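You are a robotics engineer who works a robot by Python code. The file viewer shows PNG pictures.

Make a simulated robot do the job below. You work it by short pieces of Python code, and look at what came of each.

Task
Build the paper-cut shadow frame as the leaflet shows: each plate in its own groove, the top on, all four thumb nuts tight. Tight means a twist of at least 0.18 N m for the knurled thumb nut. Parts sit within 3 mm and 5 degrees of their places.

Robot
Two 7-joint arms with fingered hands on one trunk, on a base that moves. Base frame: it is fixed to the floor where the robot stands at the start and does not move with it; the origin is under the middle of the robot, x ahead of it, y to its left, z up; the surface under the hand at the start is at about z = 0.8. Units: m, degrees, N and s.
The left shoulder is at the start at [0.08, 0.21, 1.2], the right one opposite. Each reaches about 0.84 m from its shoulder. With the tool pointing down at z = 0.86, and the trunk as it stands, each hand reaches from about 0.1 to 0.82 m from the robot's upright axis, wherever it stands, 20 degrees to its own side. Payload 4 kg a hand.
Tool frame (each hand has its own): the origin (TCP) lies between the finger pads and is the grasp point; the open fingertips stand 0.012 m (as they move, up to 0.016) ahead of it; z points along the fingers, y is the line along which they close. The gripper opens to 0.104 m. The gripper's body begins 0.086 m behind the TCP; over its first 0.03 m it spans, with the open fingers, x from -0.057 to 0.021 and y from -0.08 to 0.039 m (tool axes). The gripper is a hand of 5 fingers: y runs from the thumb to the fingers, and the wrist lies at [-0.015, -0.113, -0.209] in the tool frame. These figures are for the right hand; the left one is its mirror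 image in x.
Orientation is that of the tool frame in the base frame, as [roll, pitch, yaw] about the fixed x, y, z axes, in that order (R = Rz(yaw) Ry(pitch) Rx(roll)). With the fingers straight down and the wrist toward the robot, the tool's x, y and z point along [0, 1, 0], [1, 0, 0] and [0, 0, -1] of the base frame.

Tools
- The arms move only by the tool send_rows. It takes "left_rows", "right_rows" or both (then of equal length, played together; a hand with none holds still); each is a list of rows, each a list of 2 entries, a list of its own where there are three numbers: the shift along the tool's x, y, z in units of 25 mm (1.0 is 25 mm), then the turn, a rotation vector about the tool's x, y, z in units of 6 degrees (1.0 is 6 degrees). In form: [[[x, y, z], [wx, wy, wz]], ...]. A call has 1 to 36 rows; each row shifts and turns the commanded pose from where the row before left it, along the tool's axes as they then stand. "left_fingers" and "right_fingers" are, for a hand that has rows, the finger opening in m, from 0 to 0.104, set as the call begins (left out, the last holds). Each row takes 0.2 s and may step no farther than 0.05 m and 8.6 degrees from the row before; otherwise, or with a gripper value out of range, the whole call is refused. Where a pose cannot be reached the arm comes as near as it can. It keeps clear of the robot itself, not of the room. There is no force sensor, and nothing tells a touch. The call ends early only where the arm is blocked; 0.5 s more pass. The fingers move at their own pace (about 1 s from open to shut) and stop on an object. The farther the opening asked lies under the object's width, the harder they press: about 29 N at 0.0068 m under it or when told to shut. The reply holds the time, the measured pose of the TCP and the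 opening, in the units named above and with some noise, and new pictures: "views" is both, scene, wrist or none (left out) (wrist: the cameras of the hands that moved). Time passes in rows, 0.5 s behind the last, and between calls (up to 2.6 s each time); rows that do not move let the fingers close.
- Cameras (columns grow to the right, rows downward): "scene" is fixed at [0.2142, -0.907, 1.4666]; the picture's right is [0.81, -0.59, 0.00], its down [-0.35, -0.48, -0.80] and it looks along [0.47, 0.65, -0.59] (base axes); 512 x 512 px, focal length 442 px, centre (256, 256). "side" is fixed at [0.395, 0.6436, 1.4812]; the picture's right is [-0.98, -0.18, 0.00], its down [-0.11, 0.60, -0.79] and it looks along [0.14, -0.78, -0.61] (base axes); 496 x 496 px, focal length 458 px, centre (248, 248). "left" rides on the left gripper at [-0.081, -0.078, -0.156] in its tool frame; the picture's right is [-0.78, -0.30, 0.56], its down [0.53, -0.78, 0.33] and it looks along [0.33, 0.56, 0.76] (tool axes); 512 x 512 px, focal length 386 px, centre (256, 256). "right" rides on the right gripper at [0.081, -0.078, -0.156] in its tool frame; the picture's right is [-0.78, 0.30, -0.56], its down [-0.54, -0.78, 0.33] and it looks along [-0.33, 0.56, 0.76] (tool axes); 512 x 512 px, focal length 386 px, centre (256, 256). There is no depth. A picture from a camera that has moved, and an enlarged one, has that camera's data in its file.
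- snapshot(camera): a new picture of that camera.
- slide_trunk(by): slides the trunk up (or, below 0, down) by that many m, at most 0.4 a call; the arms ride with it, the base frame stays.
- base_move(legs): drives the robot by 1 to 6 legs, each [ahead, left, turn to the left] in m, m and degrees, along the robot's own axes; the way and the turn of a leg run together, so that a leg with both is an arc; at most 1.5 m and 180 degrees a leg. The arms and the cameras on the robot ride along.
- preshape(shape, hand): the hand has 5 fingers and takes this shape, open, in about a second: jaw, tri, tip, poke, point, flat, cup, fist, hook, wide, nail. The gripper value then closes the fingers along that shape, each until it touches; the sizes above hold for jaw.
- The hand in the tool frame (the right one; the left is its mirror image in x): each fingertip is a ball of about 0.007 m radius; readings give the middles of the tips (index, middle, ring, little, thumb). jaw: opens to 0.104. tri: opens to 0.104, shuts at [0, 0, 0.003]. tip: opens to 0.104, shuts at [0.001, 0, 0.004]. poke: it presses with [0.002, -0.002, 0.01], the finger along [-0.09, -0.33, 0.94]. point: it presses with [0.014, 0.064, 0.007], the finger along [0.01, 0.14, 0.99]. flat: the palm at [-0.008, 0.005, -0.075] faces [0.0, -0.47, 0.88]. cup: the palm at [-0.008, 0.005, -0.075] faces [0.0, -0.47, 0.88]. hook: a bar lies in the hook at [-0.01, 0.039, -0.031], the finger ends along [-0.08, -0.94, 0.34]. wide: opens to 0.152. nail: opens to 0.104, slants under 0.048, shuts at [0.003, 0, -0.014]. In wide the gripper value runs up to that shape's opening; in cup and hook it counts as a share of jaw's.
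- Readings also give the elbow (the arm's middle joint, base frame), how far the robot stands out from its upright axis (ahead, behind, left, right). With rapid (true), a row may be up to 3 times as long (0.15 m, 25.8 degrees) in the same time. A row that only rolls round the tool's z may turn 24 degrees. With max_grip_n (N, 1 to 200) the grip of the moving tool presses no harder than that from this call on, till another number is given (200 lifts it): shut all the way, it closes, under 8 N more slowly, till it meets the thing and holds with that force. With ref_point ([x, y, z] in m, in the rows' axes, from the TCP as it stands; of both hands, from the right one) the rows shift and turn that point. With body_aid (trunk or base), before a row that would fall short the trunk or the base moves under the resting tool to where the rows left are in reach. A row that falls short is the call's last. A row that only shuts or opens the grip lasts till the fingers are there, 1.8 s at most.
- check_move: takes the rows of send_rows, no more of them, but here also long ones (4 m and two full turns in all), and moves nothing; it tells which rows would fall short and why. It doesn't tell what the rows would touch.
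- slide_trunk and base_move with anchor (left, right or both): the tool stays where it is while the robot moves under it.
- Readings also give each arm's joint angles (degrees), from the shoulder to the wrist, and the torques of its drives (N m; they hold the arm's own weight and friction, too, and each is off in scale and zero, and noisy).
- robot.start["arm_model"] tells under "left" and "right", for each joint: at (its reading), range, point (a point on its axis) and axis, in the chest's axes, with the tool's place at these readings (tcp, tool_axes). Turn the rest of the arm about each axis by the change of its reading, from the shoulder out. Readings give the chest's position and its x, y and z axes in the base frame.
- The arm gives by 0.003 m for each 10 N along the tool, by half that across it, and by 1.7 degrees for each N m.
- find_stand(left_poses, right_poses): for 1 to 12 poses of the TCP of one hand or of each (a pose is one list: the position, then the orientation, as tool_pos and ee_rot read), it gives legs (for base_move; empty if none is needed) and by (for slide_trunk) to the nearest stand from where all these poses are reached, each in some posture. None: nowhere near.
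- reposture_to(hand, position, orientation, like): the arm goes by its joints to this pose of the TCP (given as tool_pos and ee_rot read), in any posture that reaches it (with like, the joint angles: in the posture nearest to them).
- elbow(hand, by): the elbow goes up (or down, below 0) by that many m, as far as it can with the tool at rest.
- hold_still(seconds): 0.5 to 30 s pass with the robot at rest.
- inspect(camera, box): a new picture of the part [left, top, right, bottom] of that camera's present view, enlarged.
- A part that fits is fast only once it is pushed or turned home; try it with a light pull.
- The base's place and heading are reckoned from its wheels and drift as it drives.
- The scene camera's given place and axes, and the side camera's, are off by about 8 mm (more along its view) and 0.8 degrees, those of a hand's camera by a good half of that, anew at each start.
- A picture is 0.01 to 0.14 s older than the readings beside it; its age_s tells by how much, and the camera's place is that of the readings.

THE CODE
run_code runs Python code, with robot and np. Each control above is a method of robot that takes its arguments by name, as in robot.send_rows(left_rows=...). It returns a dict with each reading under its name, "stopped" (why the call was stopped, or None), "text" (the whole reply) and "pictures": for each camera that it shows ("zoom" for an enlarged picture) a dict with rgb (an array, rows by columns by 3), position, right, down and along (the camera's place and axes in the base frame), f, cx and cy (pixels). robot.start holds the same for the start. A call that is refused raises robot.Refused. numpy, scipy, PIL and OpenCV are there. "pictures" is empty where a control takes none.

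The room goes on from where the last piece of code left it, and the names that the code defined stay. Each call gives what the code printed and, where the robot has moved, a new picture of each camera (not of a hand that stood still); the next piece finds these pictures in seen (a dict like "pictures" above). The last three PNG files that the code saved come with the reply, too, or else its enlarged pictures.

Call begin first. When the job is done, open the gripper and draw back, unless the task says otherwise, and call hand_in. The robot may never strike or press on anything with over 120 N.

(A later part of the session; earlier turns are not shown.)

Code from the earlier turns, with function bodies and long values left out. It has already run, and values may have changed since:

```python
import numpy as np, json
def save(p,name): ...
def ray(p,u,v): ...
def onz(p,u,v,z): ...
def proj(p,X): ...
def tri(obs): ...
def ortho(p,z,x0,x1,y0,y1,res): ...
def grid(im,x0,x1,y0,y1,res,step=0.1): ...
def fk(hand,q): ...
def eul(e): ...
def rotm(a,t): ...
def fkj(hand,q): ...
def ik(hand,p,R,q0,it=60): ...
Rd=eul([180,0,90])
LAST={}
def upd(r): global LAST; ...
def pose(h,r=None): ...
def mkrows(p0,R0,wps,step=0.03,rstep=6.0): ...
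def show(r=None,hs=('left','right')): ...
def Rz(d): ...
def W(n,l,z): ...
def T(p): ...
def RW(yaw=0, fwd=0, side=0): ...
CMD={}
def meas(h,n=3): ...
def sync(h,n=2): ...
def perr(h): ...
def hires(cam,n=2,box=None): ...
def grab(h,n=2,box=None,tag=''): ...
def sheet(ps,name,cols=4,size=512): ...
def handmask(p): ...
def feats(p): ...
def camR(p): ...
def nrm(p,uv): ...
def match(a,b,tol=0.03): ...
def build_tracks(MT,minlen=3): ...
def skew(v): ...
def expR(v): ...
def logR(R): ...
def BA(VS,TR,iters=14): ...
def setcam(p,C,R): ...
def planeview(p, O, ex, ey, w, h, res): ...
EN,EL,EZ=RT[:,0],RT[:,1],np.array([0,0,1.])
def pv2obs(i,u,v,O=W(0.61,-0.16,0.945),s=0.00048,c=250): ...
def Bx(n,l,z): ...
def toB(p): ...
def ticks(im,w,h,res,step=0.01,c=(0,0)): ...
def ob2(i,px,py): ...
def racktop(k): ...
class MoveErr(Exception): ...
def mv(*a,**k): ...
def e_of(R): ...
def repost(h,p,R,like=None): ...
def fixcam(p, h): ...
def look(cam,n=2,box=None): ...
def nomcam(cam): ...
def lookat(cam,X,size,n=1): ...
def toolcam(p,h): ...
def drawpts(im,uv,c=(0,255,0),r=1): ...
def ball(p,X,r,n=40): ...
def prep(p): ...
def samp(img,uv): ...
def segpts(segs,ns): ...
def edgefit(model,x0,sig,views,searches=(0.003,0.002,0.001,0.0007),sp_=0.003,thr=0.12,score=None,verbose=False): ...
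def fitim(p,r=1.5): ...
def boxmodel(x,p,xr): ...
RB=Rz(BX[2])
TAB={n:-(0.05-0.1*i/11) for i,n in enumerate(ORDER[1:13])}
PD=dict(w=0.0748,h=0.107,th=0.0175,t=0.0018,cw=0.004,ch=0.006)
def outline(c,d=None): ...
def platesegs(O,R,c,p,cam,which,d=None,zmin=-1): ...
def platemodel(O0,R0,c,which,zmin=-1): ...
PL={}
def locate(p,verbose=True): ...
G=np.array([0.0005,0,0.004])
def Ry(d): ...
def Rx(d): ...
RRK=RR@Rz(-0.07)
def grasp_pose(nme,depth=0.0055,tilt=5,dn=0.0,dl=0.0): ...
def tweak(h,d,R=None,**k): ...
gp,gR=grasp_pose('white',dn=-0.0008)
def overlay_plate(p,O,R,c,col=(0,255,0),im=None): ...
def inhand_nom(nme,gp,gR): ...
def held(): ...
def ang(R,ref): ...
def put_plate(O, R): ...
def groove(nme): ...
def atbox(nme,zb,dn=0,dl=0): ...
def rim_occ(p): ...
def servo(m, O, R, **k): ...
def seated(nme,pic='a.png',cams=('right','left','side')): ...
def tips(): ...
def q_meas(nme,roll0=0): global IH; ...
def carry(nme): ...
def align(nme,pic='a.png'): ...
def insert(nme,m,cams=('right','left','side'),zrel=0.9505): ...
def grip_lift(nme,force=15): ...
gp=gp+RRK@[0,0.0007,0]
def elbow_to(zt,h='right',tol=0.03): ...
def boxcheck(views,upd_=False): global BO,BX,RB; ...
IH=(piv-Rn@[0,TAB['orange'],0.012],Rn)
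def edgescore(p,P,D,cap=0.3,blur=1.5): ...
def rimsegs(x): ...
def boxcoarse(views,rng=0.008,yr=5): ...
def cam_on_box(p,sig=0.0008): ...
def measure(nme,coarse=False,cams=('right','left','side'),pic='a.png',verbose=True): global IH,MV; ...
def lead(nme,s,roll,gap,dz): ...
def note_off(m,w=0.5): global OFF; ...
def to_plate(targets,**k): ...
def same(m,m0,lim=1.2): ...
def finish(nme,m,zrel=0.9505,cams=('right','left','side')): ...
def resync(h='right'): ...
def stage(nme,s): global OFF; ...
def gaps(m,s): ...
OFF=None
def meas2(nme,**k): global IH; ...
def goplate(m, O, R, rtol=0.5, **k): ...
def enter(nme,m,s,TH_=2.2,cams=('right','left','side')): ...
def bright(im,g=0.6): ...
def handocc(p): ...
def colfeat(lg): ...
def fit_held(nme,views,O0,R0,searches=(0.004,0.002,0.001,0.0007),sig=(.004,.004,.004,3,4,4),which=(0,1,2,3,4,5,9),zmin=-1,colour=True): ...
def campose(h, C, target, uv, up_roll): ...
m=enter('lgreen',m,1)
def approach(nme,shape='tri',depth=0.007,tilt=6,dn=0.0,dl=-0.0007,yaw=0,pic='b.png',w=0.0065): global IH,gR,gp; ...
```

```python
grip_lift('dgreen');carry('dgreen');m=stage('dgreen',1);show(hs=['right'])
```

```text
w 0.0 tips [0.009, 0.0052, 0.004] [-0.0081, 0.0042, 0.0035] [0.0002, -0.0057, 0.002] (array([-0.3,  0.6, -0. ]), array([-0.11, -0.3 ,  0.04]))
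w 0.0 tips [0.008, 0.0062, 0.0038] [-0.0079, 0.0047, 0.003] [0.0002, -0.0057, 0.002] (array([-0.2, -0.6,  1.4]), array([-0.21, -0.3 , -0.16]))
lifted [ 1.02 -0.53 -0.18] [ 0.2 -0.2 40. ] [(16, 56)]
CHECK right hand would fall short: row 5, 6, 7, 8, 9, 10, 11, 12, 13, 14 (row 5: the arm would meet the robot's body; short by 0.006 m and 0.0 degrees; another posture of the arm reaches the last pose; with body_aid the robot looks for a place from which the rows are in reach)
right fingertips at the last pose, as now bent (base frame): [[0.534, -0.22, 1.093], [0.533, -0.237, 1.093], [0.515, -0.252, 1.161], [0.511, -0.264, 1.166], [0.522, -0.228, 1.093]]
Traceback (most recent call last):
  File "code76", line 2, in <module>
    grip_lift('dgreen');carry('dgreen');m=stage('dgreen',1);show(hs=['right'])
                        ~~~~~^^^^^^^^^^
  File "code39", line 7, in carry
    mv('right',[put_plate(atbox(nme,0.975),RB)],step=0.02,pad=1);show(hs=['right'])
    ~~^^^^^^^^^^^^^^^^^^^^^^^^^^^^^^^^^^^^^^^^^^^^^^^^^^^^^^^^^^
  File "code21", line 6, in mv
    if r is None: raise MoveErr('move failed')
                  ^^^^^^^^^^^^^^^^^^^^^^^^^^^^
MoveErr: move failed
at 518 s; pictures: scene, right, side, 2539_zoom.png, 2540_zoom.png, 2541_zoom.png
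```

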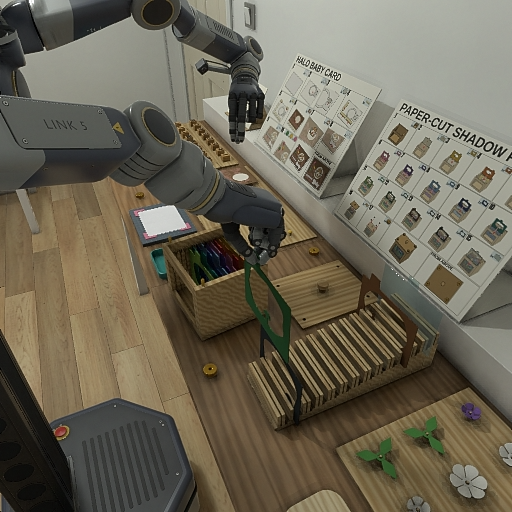

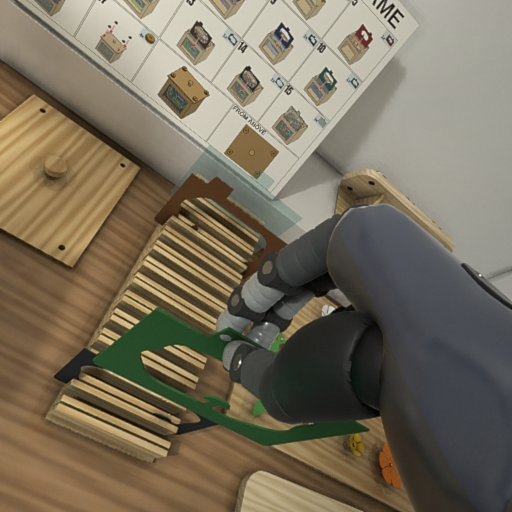

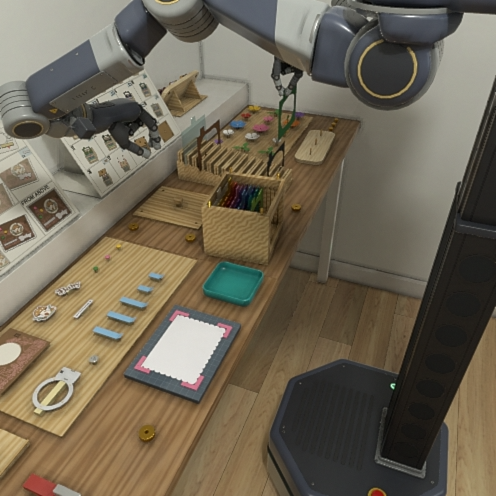

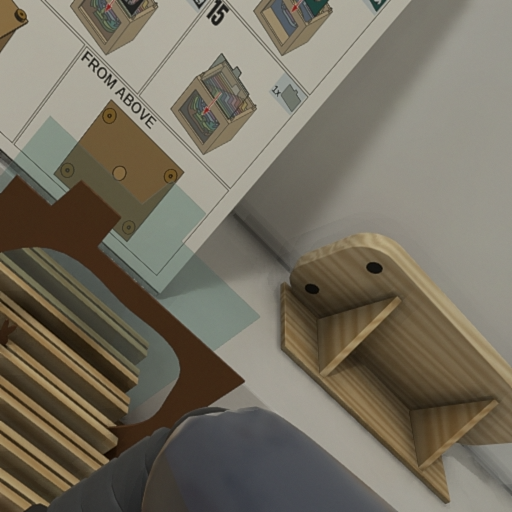

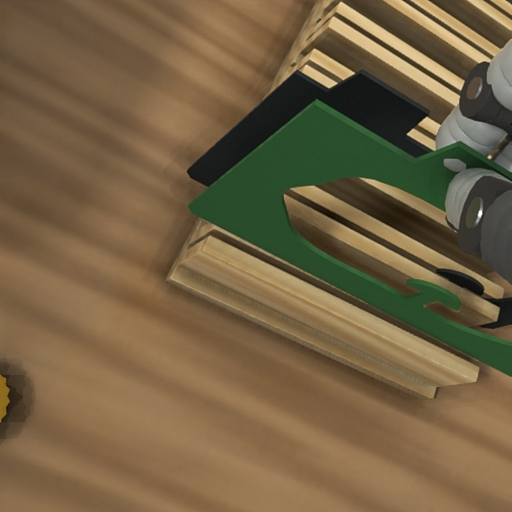

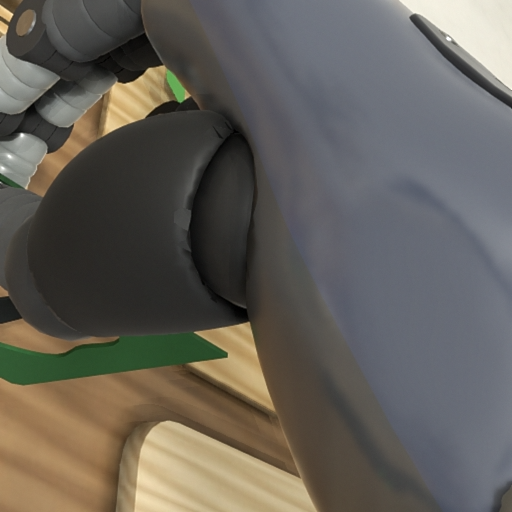

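```python
show(hs=['right'])
def carry2(nme):
    p1,R1=put_plate(atbox(nme,0.975),RB);p0,R0=CMD['right'];t0=T(p0)
    wps=[(W(max(t0[0],0.66),t0[1],p0[2]),R0),(W(0.66,-0.25,max(p1[2],p0[2]-0.02)),R1),(W(0.63,T(p1)[1],p1[2]),R1),(p1,R1)]
    mv('right',wps,step=0.02,pad=1);show(hs=['right'])
def carry(nme):
    O=CMD['right'][0]+CMD['right'][1]@IH[0];R=CMD['right'][1]@IH[1]
    O1=O.copy();O1[2]=max(1.080,PL[nme][0][2]+0.018+PD['h']+0.012)
    mv('right',[put_plate(O1,R)],step=0.012);carry2(nme)
carry2('dgreen');m=stage('dgreen',1);show(hs=['right'])
```

```text
right [0.5032, -0.4989, 1.1002] [173.8, 0.1, 78.3] w 0.0 q [99.3, 102.4, -107.3, 137.5, 44.6, -40.5, 63.3] el [0.1219, -0.6268, 1.403]
right [0.5287, -0.23, 1.0967] [174.0, 0.0, 85.0] w 0.0 q [15.5, 88.9, -100.2, 133.2, 42.3, -100.2, 111.3] el [0.498, -0.5095, 1.3248]
elbow [0.4751, -0.5105, 1.2279] [17.6, 70.1, -92.7, 133.0, 29.6, -111.2, 95.6]
dgreen: dn -1.9 -2.6 gap -4.2 6.4 z-rim 43.6 35.9 top dn 0.2 ang [ 2.94  1.33 -0.21] ih [-30.5  -1.2  16.6] [ 3.01  7.2  -0.5 ] [121, 103, 102] cam [ 0.3 -0.2 -0.4] [0.6 0.2 0.7] [ 0. -0. -0.]
dgreen: dn -0.4 -1.7 gap 2.9 -0.8 z-rim 6.3 11.5 top dn -1.0 ang [-1.98  0.   -0.49] ih [-30.6  -1.4  16.7] [ 3.62  7.07 -0.77] [121, 128, 84] cam [ 0.2 -0.1 -0.1] [0.7 0.1 0.3] [-0.1  0.   0. ]
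right [0.5284, -0.2248, 1.0629] [173.0, 5.6, 84.9] w 0.0 q [10.5, 78.0, -105.3, 128.6, 31.8, -107.8, 107.7] el [0.5067, -0.4856, 1.2725]
at 526 s; pictures: scene, right, side, a.png
```

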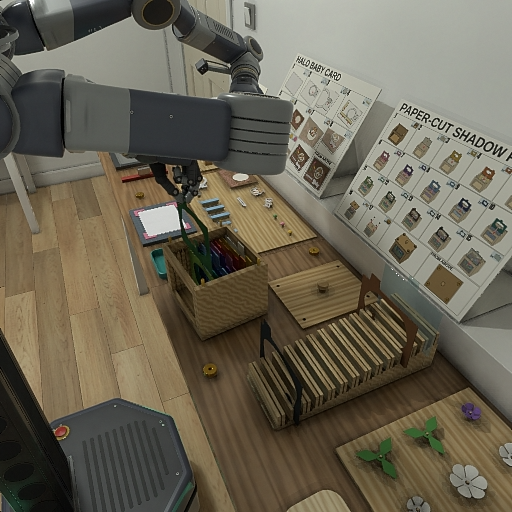

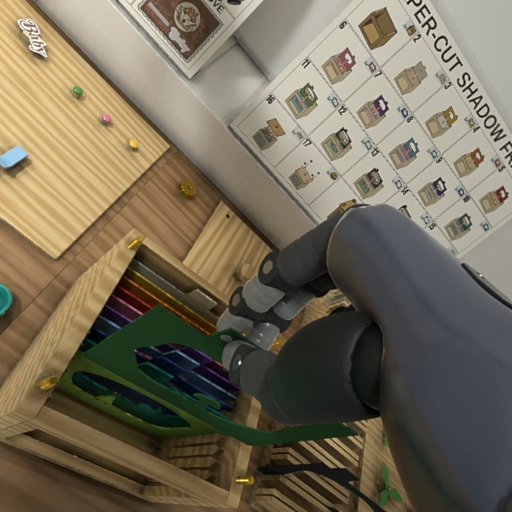

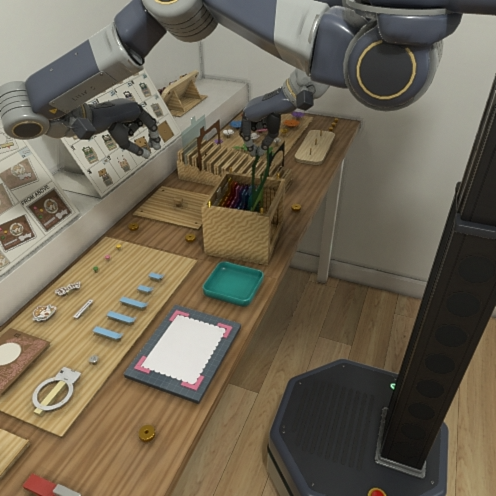

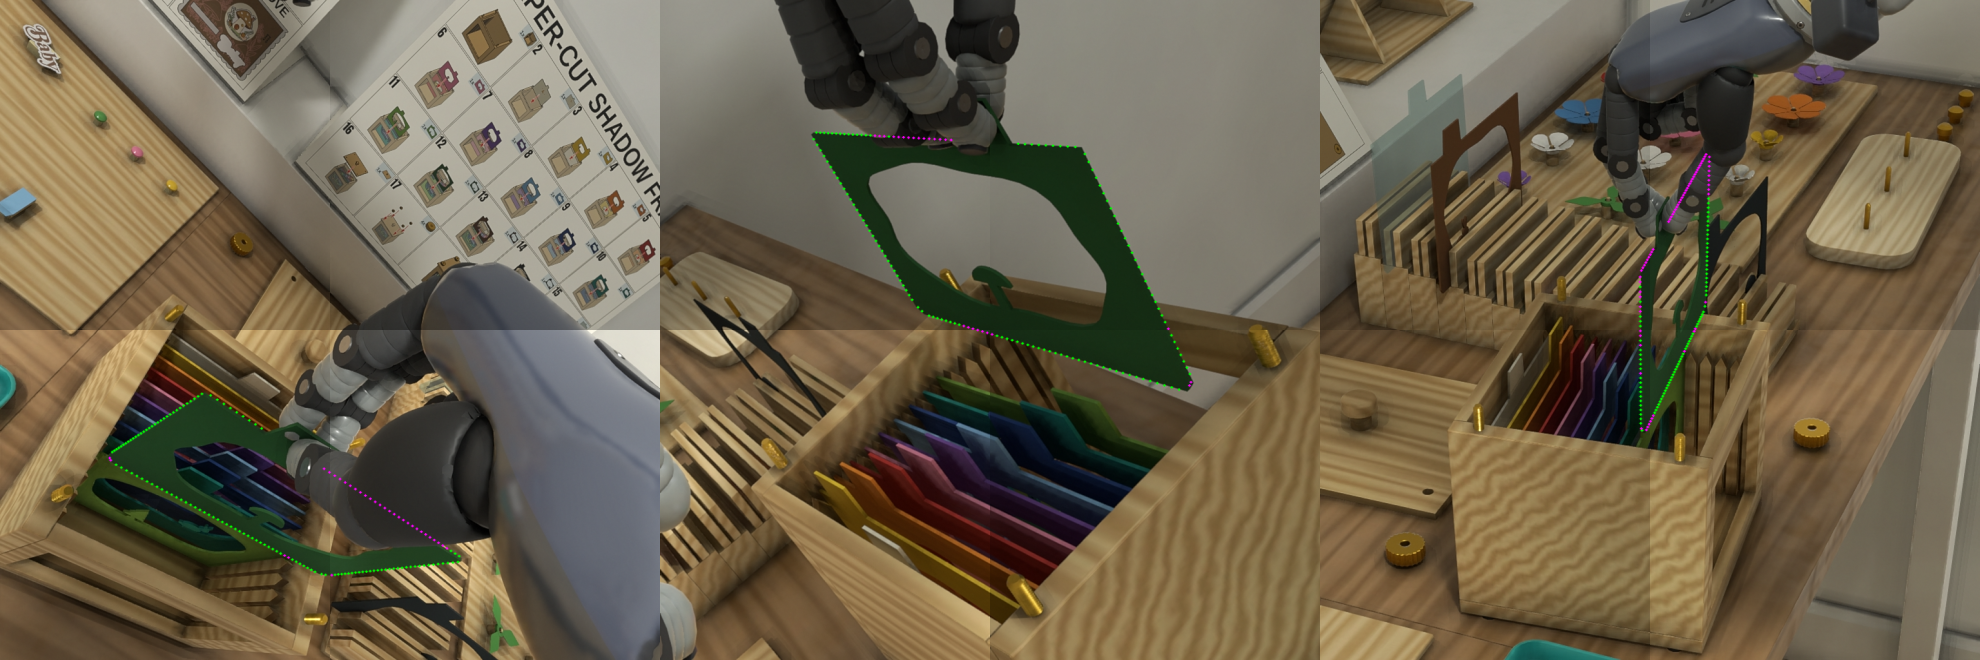

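```python
m=enter('dgreen',m,1);finish('dgreen',m)
```

```text
dgreen: dn 2.4 -2.9 gap 0.8 1.4 z-rim -2.6 1.0 top dn -1.2 ang [-1.41 -0.57 -2.03] ih [-30.6  -1.9  17.2] [ 4.09  6.56 -2.4 ] [124, 122, 91] cam [ 0.2 -0.2 -0.1] [0.7 0.1 0.4] [-0. -0.  0.]
dgreen: dn 2.4 -2.9 gap 0.8 1.4 z-rim -2.6 1.0 top dn -1.2 ang [-1.4  -0.57 -2.04] ih [-30.6  -1.9  17.2] [ 4.1   6.56 -2.39] [124, 123, 90] cam [ 0.3 -0.1 -0.1] [0.7 0.1 0.4] [-0. -0.  0.]
dgreen: dn 1.8 -2.9 gap 0.9 1.2 z-rim 4.4 8.2 top dn -1.4 ang [-1.43 -0.49 -1.77] ih [-30.7  -1.8  17.2] [ 4.11  6.58 -2.12] [125, 129, 92] cam [0.2 0.  0.1] [0.7 0.1 0.3] [-0.1  0.   0. ]
dgreen: dn 0.4 0.3 gap 2.5 -0.4 z-rim 4.5 9.7 top dn -0.4 ang [-1.99 -0.39 -0.01] ih [-30.7  -1.8  17.1] [ 4.14  6.59 -2.11] [123, 130, 93] cam [ 0.2 -0.  -0.1] [0.7 0.1 0.4] [-0.1  0.   0. ]
dgreen: dn -0.0 -0.1 gap 1.6 0.5 z-rim -2.7 2.4 top dn -0.8 ang [-1.96 -0.43 -0.03] ih [-30.6  -1.7  17.1] [ 4.15  6.6  -2.13] [123, 128, 86] cam [ 0.2 -0.  -0.1] [0.7 0.1 0.4] [-0.1  0.   0. ]
dgreen: dn 0.6 0.6 gap -0.0 2.1 z-rim -3.1 1.9 top dn -0.1 ang [-1.91 -0.41  0.  ] ih [-30.6  -1.7  17.2] [ 4.16  6.58 -2.13] [122, 128, 90] cam [ 0.2 -0.1 -0. ] [0.7 0.1 0.4] [-0.1  0.   0. ]
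dgreen: dn -0.5 2.3 gap 0.2 1.9 z-rim -8.7 -3.1 top dn 0.4 ang [-2.13 -0.25  1.07] ih [-30.6  -1.2  17.1] [ 4.03  6.71 -1.03] [112, 126, 76] cam [ 0.2 -0.1 -0.1] [0.8 0.1 0.3] [-0.1 -0.  -0. ]
dgreen: dn -0.5 2.3 gap 0.3 1.9 z-rim -8.7 -3.1 top dn 0.4 ang [-2.13 -0.26  1.07] ih [-30.6  -1.2  17.1] [ 4.03  6.71 -1.04] [111, 126, 76] cam [ 0.2 -0.1 -0.1] [0.8 0.1 0.3] [-0. -0. -0.]
dgreen: dn 0.3 1.4 gap 1.0 1.0 z-rim -13.0 -13.1 top dn -0.4 ang [ 0.06 -0.67  0.4 ] ih [-30.5  -1.2  17.3] [ 4.19  6.71 -1.17] [119, 128, 82] cam [ 0.2 -0.  -0. ] [0.8 0.1 0.3] [-0.1 -0.   0. ]
dgreen: dn -0.3 0.8 gap -0.1 2.1 z-rim -13.2 -14.1 top dn -0.2 ang [ 0.34 -0.23  0.4 ] ih [-30.5  -1.3  17.3] [ 4.19  6.69 -1.17] [121, 127, 84] cam [ 0.3 -0.  -0.1] [0.7 0.1 0.4] [-0.1 -0.   0. ]
dgreen: dn -0.5 0.2 gap 0.9 1.1 z-rim -27.2 -28.0 top dn -0.6 ang [ 0.31 -0.27  0.26] ih [-30.4  -1.3  17.4] [ 4.16  6.61 -1.32] [114, 105, 67] cam [ 0.2 -0.2 -0. ] [0.7 0.  0.3] [-0.1  0.   0. ]
dgreen: dn -0.2 0.4 gap 1.5 0.5 z-rim -42.3 -43.2 top dn -0.7 ang [ 0.33 -0.42  0.23] ih [-30.4  -1.3  17.4] [ 4.21  6.53 -1.38] [101, 68, 55] cam [ 0.3 -0.1 -0.1] [0.7 0.1 0.5] [-0.1  0.1  0. ]
dgreen: dn -0.2 0.4 gap 1.5 0.5 z-rim -42.4 -43.3 top dn -0.7 ang [ 0.33 -0.45  0.22] ih [-30.4  -1.3  17.4] [ 4.21  6.51 -1.37] [103, 70, 55] cam [ 0.3 -0.  -0.2] [0.7 0.1 0.5] [-0.1  0.   0. ]
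dgreen seated: d [ 1.2  0.3 -0.1] ang [ 0.87 -0.02  0.21] [(71, 84), (53, 84), (26, 84)]
box shift [-0. -0.  0.] yaw 0.01 [(251, 346)]
at 545 s; pictures: scene, right, side, a.png
```

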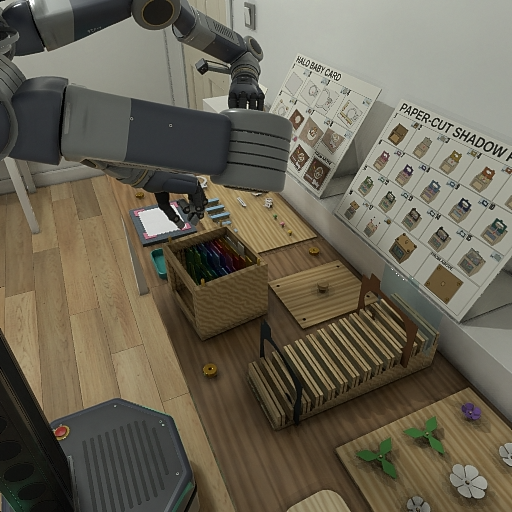

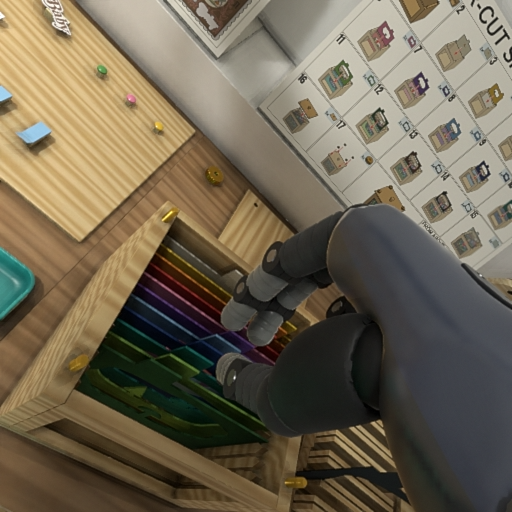

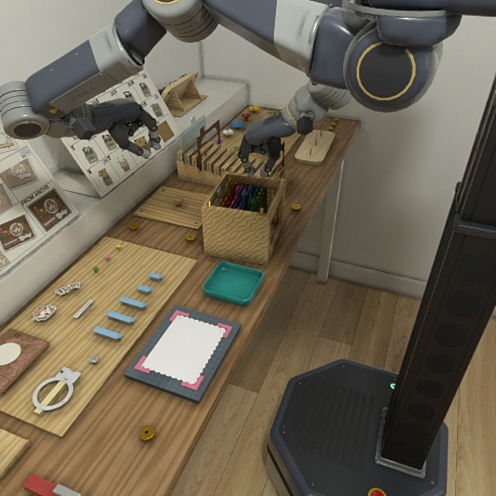

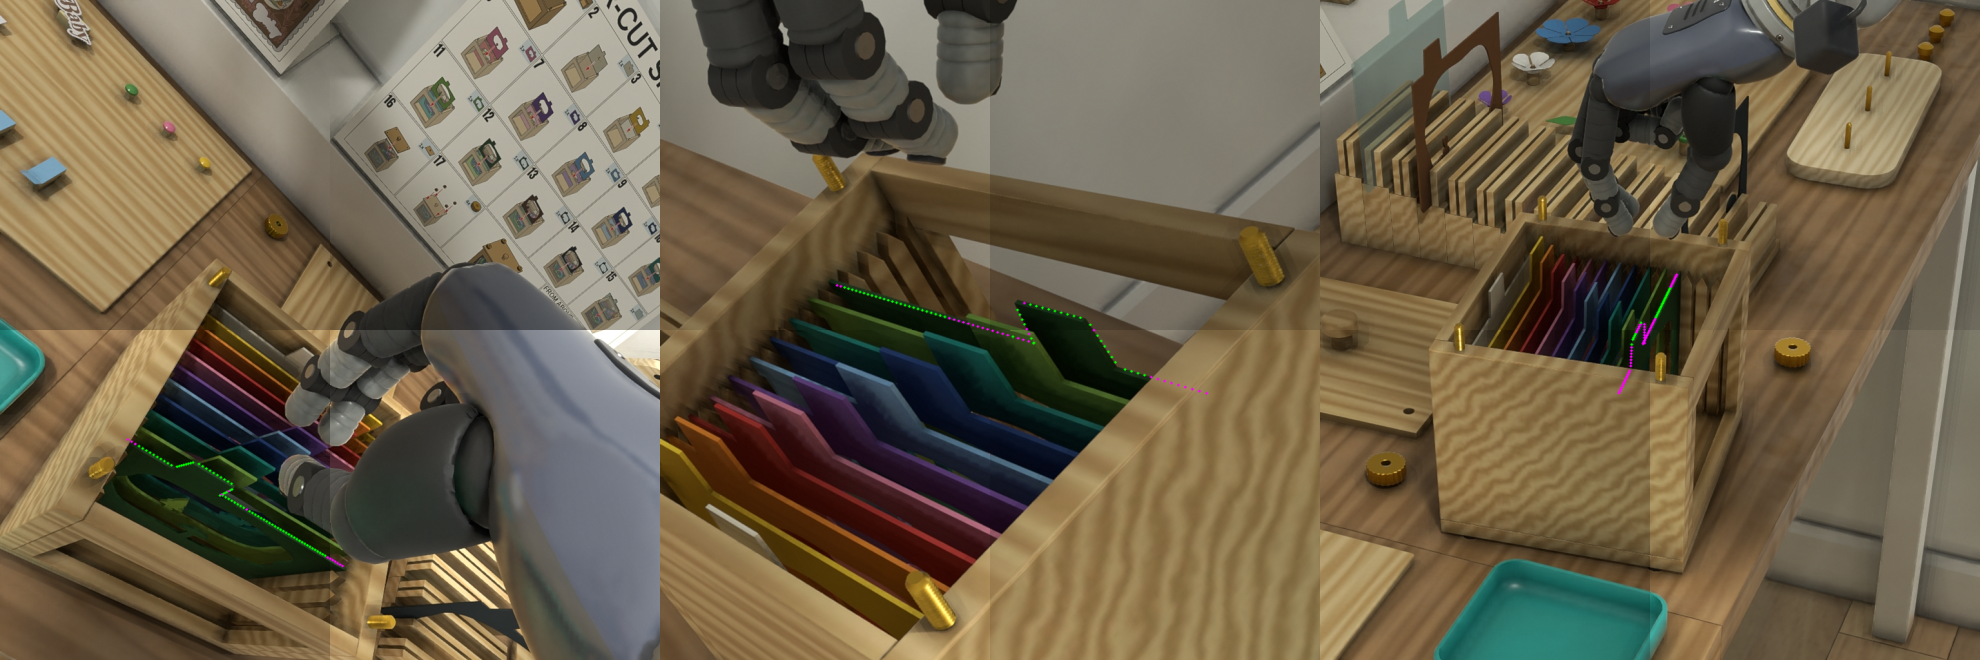

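```python
resync()
approach('brown',depth=0.0075);grip_lift('brown');carry('brown')
def stage(nme,s):
    global OFF
    if LAST['right_elbow'][2]<1.2: elbow_to(1.27)
    m=measure(nme,coarse=True,pic=None);OFF=None;note_off(m)
    if m['inl']<170: sheet([fitim(p) for p in MV],'a.png',len(MV),660);raise MoveErr('poor fit')
    to_plate([lead(nme,s,2.4,0.003,0.028),lead(nme,s,2.4,0.003,0.006)],step=0.008,rstep=1.5,pad=1)
    m=measure(nme);g=groove(nme)
    if max(abs(m['bl'][0]-g),abs(m['br'][0]-g))>0.0015 or abs(gaps(m,s)[0]-0.003)>0.0012:
        note_off(m,0.8);to_plate([lead(nme,s,2.4,0.003,0.005)],step=0.004,rstep=1.0,pad=1);m=measure(nme)
    return m
m=stage('brown',1);show(hs=['right'])
```

```text
brown hand err [-1.2  0.1  0.6] plate shift [ 0.2 -0.  -0.5] [(49, 88), (86, 88), (80, 88)] w 0.0059
w 0.0059 tips [0.0091, 0.0094, 0.0039] [-0.0088, 0.0098, 0.0048] [0.0001, -0.0109, 0.0026] (array([-0.4,  1.1,  0.3]), array([-0.3 ,  0.11, -0.06]))
w 0.0 tips [0.0089, 0.005, 0.0038] [-0.01, 0.0052, 0.0033] [-0.0001, -0.0062, 0.0018] (array([-0.5,  1.2,  0.2]), array([-0.2 ,  0.1 , -0.06]))
w 0.0 tips [0.0071, 0.0052, 0.0035] [-0.0104, 0.0052, 0.0033] [-0.0005, -0.0059, 0.0019] (array([-0.4, -0.2,  0.8]), array([-0.3 ,  0.11, -0.06]))
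lifted [0.15 0.08 1.25] [ 1.6 -0.6 42.7] [(14, 56)]
right [0.5195, -0.2166, 1.0939] [174.2, 0.2, 84.6] w 0.0 q [12.8, 75.2, -96.8, 132.5, 33.1, -110.4, 104.9] el [0.4958, -0.4941, 1.2607]
brown: dn -4.5 3.1 gap -0.5 2.7 z-rim 42.5 40.1 top dn 1.7 ang [0.86 1.3  2.92] ih [-40.8   1.7  13.4] [1.22 7.17 3.  ] [98, 133, 80] cam [ 0.4 -0.2 -0.5] [0.6 0.3 0.4] [ 0. -0. -0.]
brown: dn 0.4 0.2 gap 2.7 -0.5 z-rim 5.8 11.9 top dn -0.2 ang [-2.31 -0.28 -0.09] ih [-40.5   1.5  13.4] [1.37 7.15 2.84] [113, 128, 50] cam [ 0.2 -0.1 -0.1] [ 0.6 -0.   0.4] [-0.1  0.1  0.1]
right [0.5187, -0.2143, 1.0611] [172.4, 3.5, 81.7] w 0.0 q [4.4, 82.7, -110.5, 127.5, 35.7, -106.3, 120.9] el [0.521, -0.4566, 1.3074]
at 565 s; pictures: scene, right, side, b.png, a.png
```

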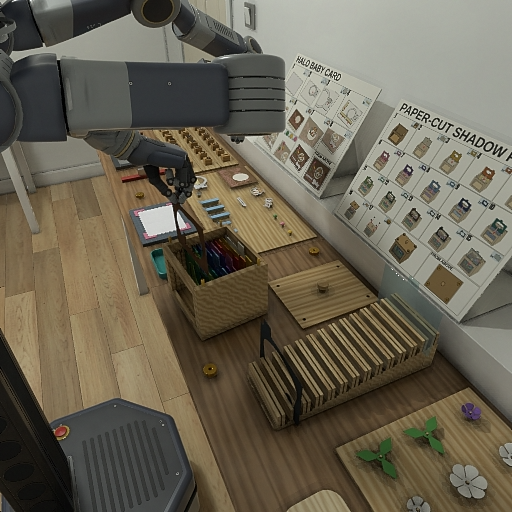

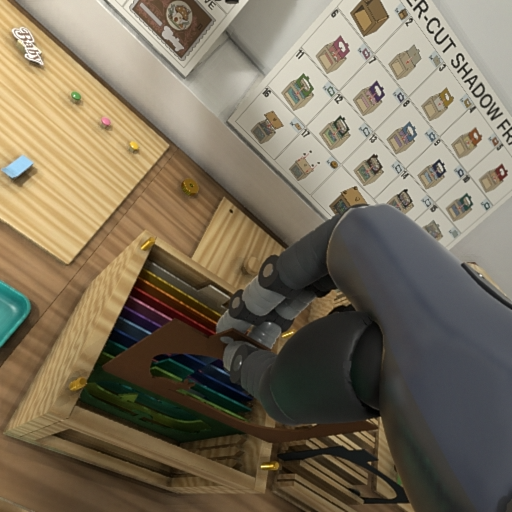

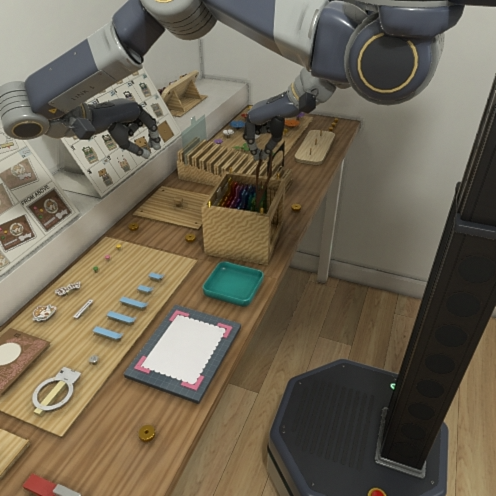

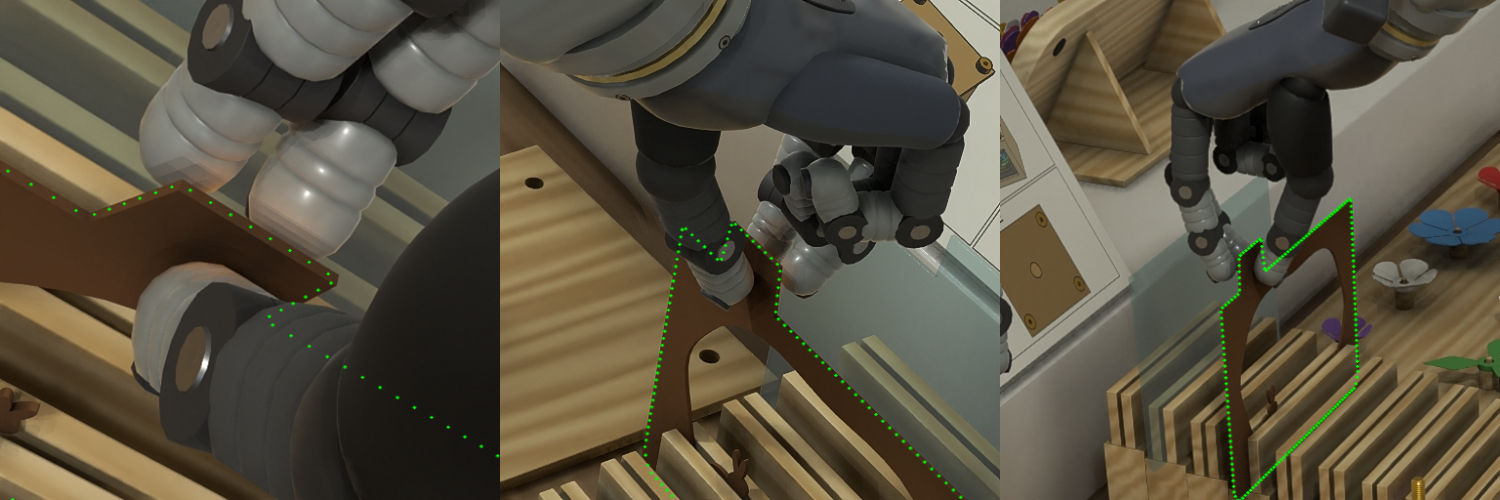

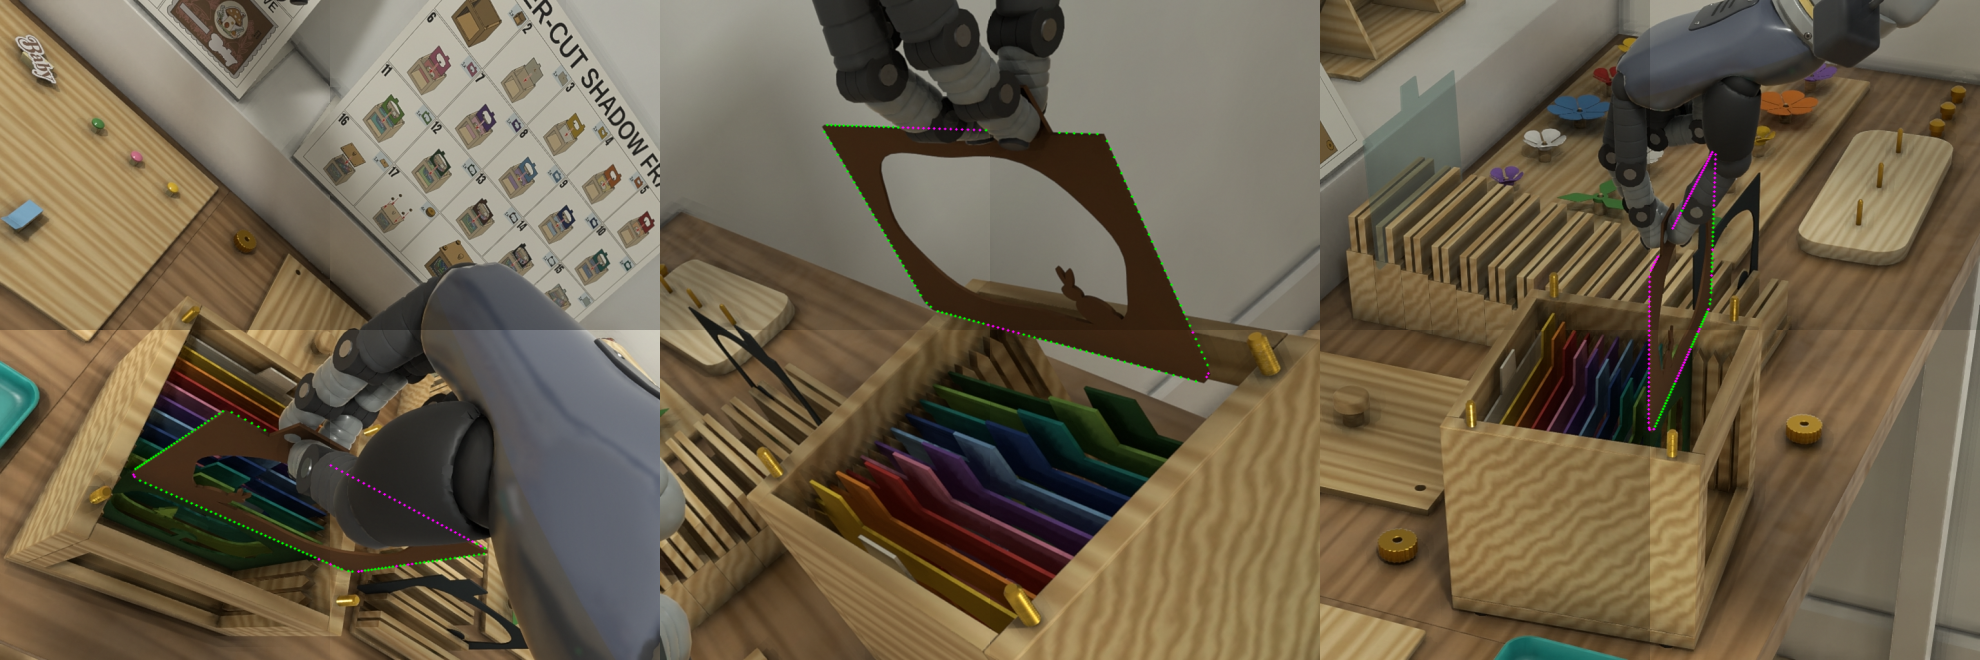

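```python
m=enter('brown',m,1);finish('brown',m)
```

```text
brown: dn 0.2 -0.1 gap 1.7 0.4 z-rim -2.1 3.8 top dn -0.5 ang [-2.26 -0.3  -0.11] ih [-40.5   1.5  13.5] [1.4  7.15 2.84] [109, 120, 59] cam [ 0.2 -0.2 -0.1] [ 0.7 -0.1  0.4] [-0.1  0.1  0.1]
brown: dn -0.2 -0.5 gap 0.7 1.4 z-rim -2.5 3.5 top dn -0.9 ang [-2.28 -0.28 -0.08] ih [-40.5   1.5  13.4] [1.42 7.17 2.86] [117, 119, 57] cam [ 0.3 -0.  -0.1] [0.7 0.  0.4] [-0.1  0.1  0.1]
brown: dn -0.2 -0.4 gap 0.9 1.2 z-rim -9.7 -3.8 top dn -0.9 ang [-2.26 -0.29 -0.07] ih [-40.5   1.5  13.5] [1.4  7.14 2.86] [116, 118, 61] cam [ 0.3 -0.1 -0. ] [0.7 0.  0.4] [-0.1  0.   0. ]
brown: dn 0.4 0.6 gap 1.7 0.3 z-rim -13.4 -12.0 top dn -0.3 ang [-0.52 -0.42  0.11] ih [-40.5   1.5  13.4] [1.13 7.06 3.01] [112, 115, 50] cam [ 0.3 -0.2 -0.1] [0.8 0.2 0.4] [-0. -0.  0.]
brown: dn -0.4 -0.4 gap 0.2 1.8 z-rim -28.3 -28.8 top dn -1.1 ang [ 0.19 -0.38  0.01] ih [-40.4   1.4  13.4] [1.16 6.88 2.98] [95, 87, 36] cam [ 0.3 -0.2 -0.2] [ 0.7 -0.1  0.3] [-0.  0.  0.]
brown: dn -0.4 -0.4 gap 0.2 1.8 z-rim -28.3 -28.8 top dn -1.1 ang [ 0.19 -0.39  0.01] ih [-40.5   1.4  13.4] [1.16 6.88 2.98] [97, 89, 36] cam [ 0.4 -0.2 -0.3] [ 0.7 -0.1  0.3] [-0. -0.  0.]
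brown: dn 0.4 0.3 gap 1.0 1.0 z-rim -42.3 -42.8 top dn -0.3 ang [ 0.16 -0.36 -0.05] ih [-40.5   1.4  13.5] [1.18 6.89 2.95] [85, 54, 23] cam [ 0.4 -0.1 -0.2] [ 0.7 -0.   0.3] [-0.1  0.1  0. ]
brown: dn 0.4 0.3 gap 1.0 1.0 z-rim -42.3 -42.8 top dn -0.3 ang [ 0.16 -0.37 -0.05] ih [-40.5   1.4  13.5] [1.17 6.88 2.95] [85, 56, 23] cam [ 0.4 -0.1 -0.1] [ 0.7 -0.   0.4] [-0.1  0.1  0. ]
brown seated: d [ 0.9  0.4 -0.1] ang [ 0.81 -0.1   0.05] [(61, 85), (43, 84), (36, 85)]
box shift [-0. -0.  0.] yaw 0.0 [(234, 346)]
at 578 s; pictures: scene, right, side, a.png
```

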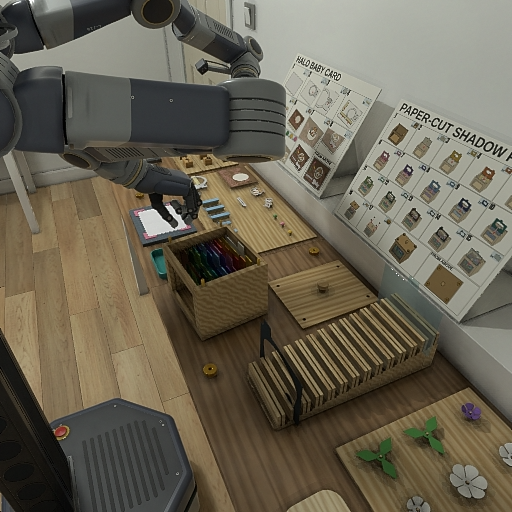

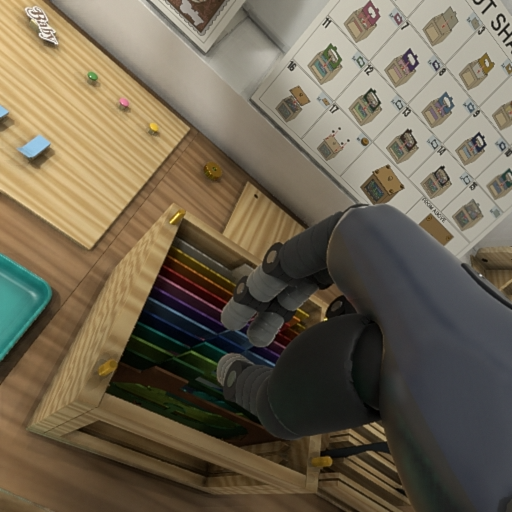

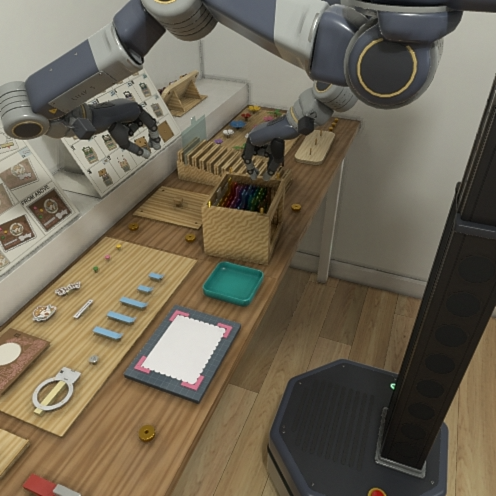

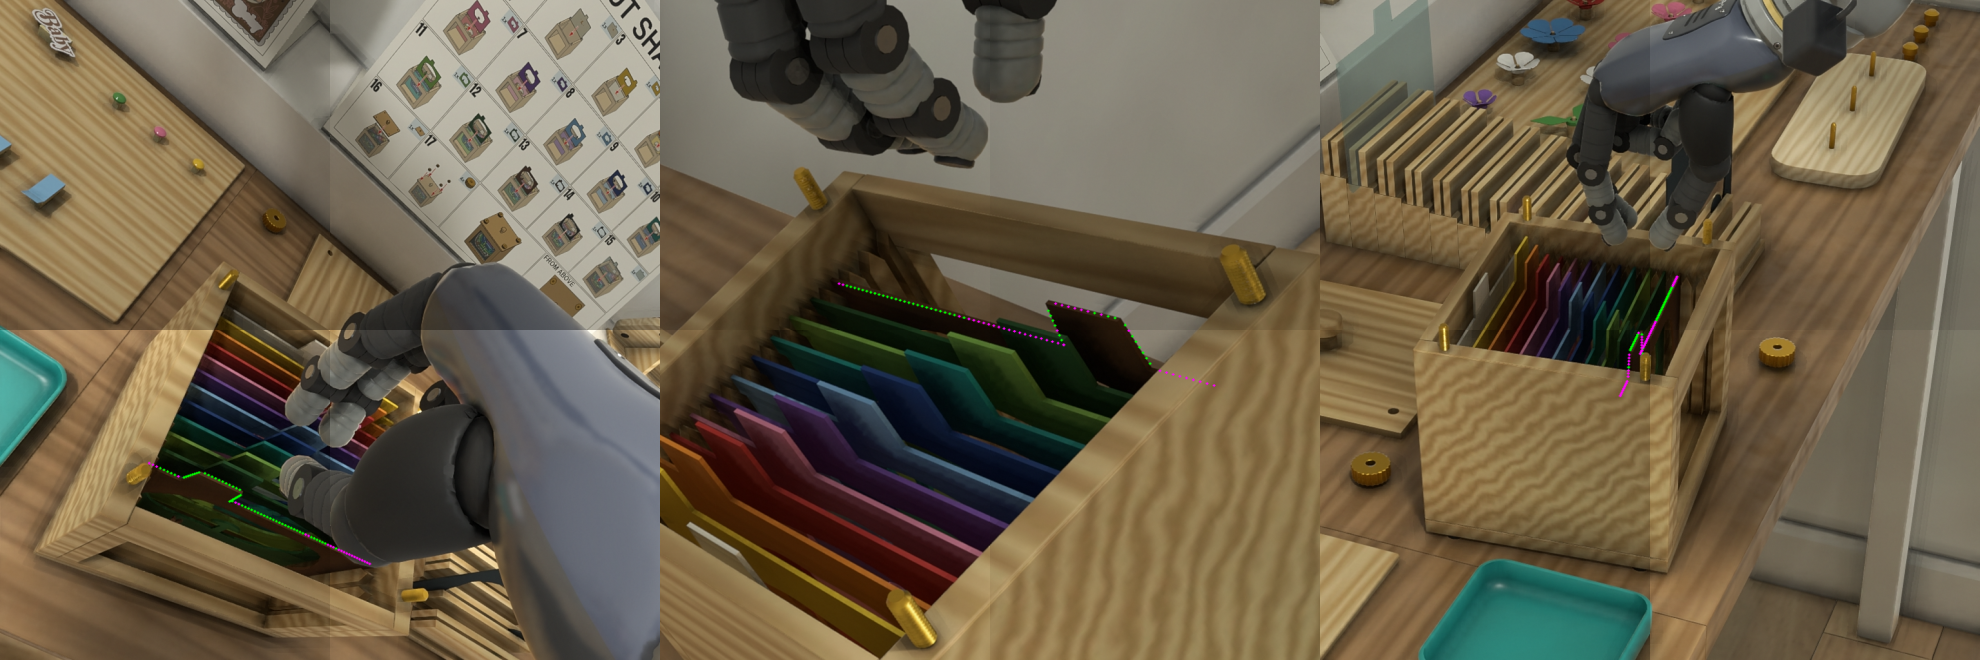

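```python
resync()
mv('right',[(W(0.6,-0.14,1.04),RW(0,6)),(W(0.65,-0.26,1.04),RW(0,6))])
approach('black',depth=0.0075);show(hs=['right']);grip_lift('black');carry('black')
m=stage('black',1);show(hs=['right'])
```

```text
black hand err [ 0.7 -0.9  0.5] plate shift [ 3.6 -0.  -0.1] [(38, 87), (50, 87), (68, 87)] w 0.0061
w 0.0061 tips [0.0085, 0.0104, 0.0041] [-0.0098, 0.01, 0.0037] [0.0004, -0.0108, 0.0029] (array([0.1, 1.7, 1.3]), array([-0.3 ,  0.01,  0.04]))
right [0.5314, -0.484, 0.9313] [174.0, 0.3, 78.4] w 0.0061 q [77.0, 81.4, -140.9, 116.9, -6.3, -43.1, 99.9] el [0.2372, -0.6615, 1.3023]
w 0.0 tips [0.0084, 0.0054, 0.0024] [-0.0092, 0.0048, 0.0044] [0.0007, -0.0056, 0.0027] (array([0.3, 1.9, 1.5]), array([-0.3 ,  0.01,  0.14]))
w 0.0 tips [0.0084, 0.0054, 0.0024] [-0.0092, 0.0048, 0.0044] [0.0007, -0.0056, 0.0027] (array([-0.3, -0.1,  0.6]), array([-0.3 ,  0.01,  0.04]))
lifted [ 0.06  0.62 -1.13] [ 0.1  0.6 42.7] [(6, 56)]
Traceback (most recent call last):
  File "code81", line 4, in <module>
    approach('black',depth=0.0075);show(hs=['right']);grip_lift('black');carry('black')
                                                      ~~~~~~~~~^^^^^^^^^
  File "code42", line 8, in grip_lift
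    if info[0][0]<12: save(z,'a.png');raise MoveErr('plate not seen in hand')
                                      ^^^^^^^^^^^^^^^^^^^^^^^^^^^^^^^^^^^^^^^
MoveErr: plate not seen in hand
at 590 s; pictures: scene, right, side, b.png, a.png
```

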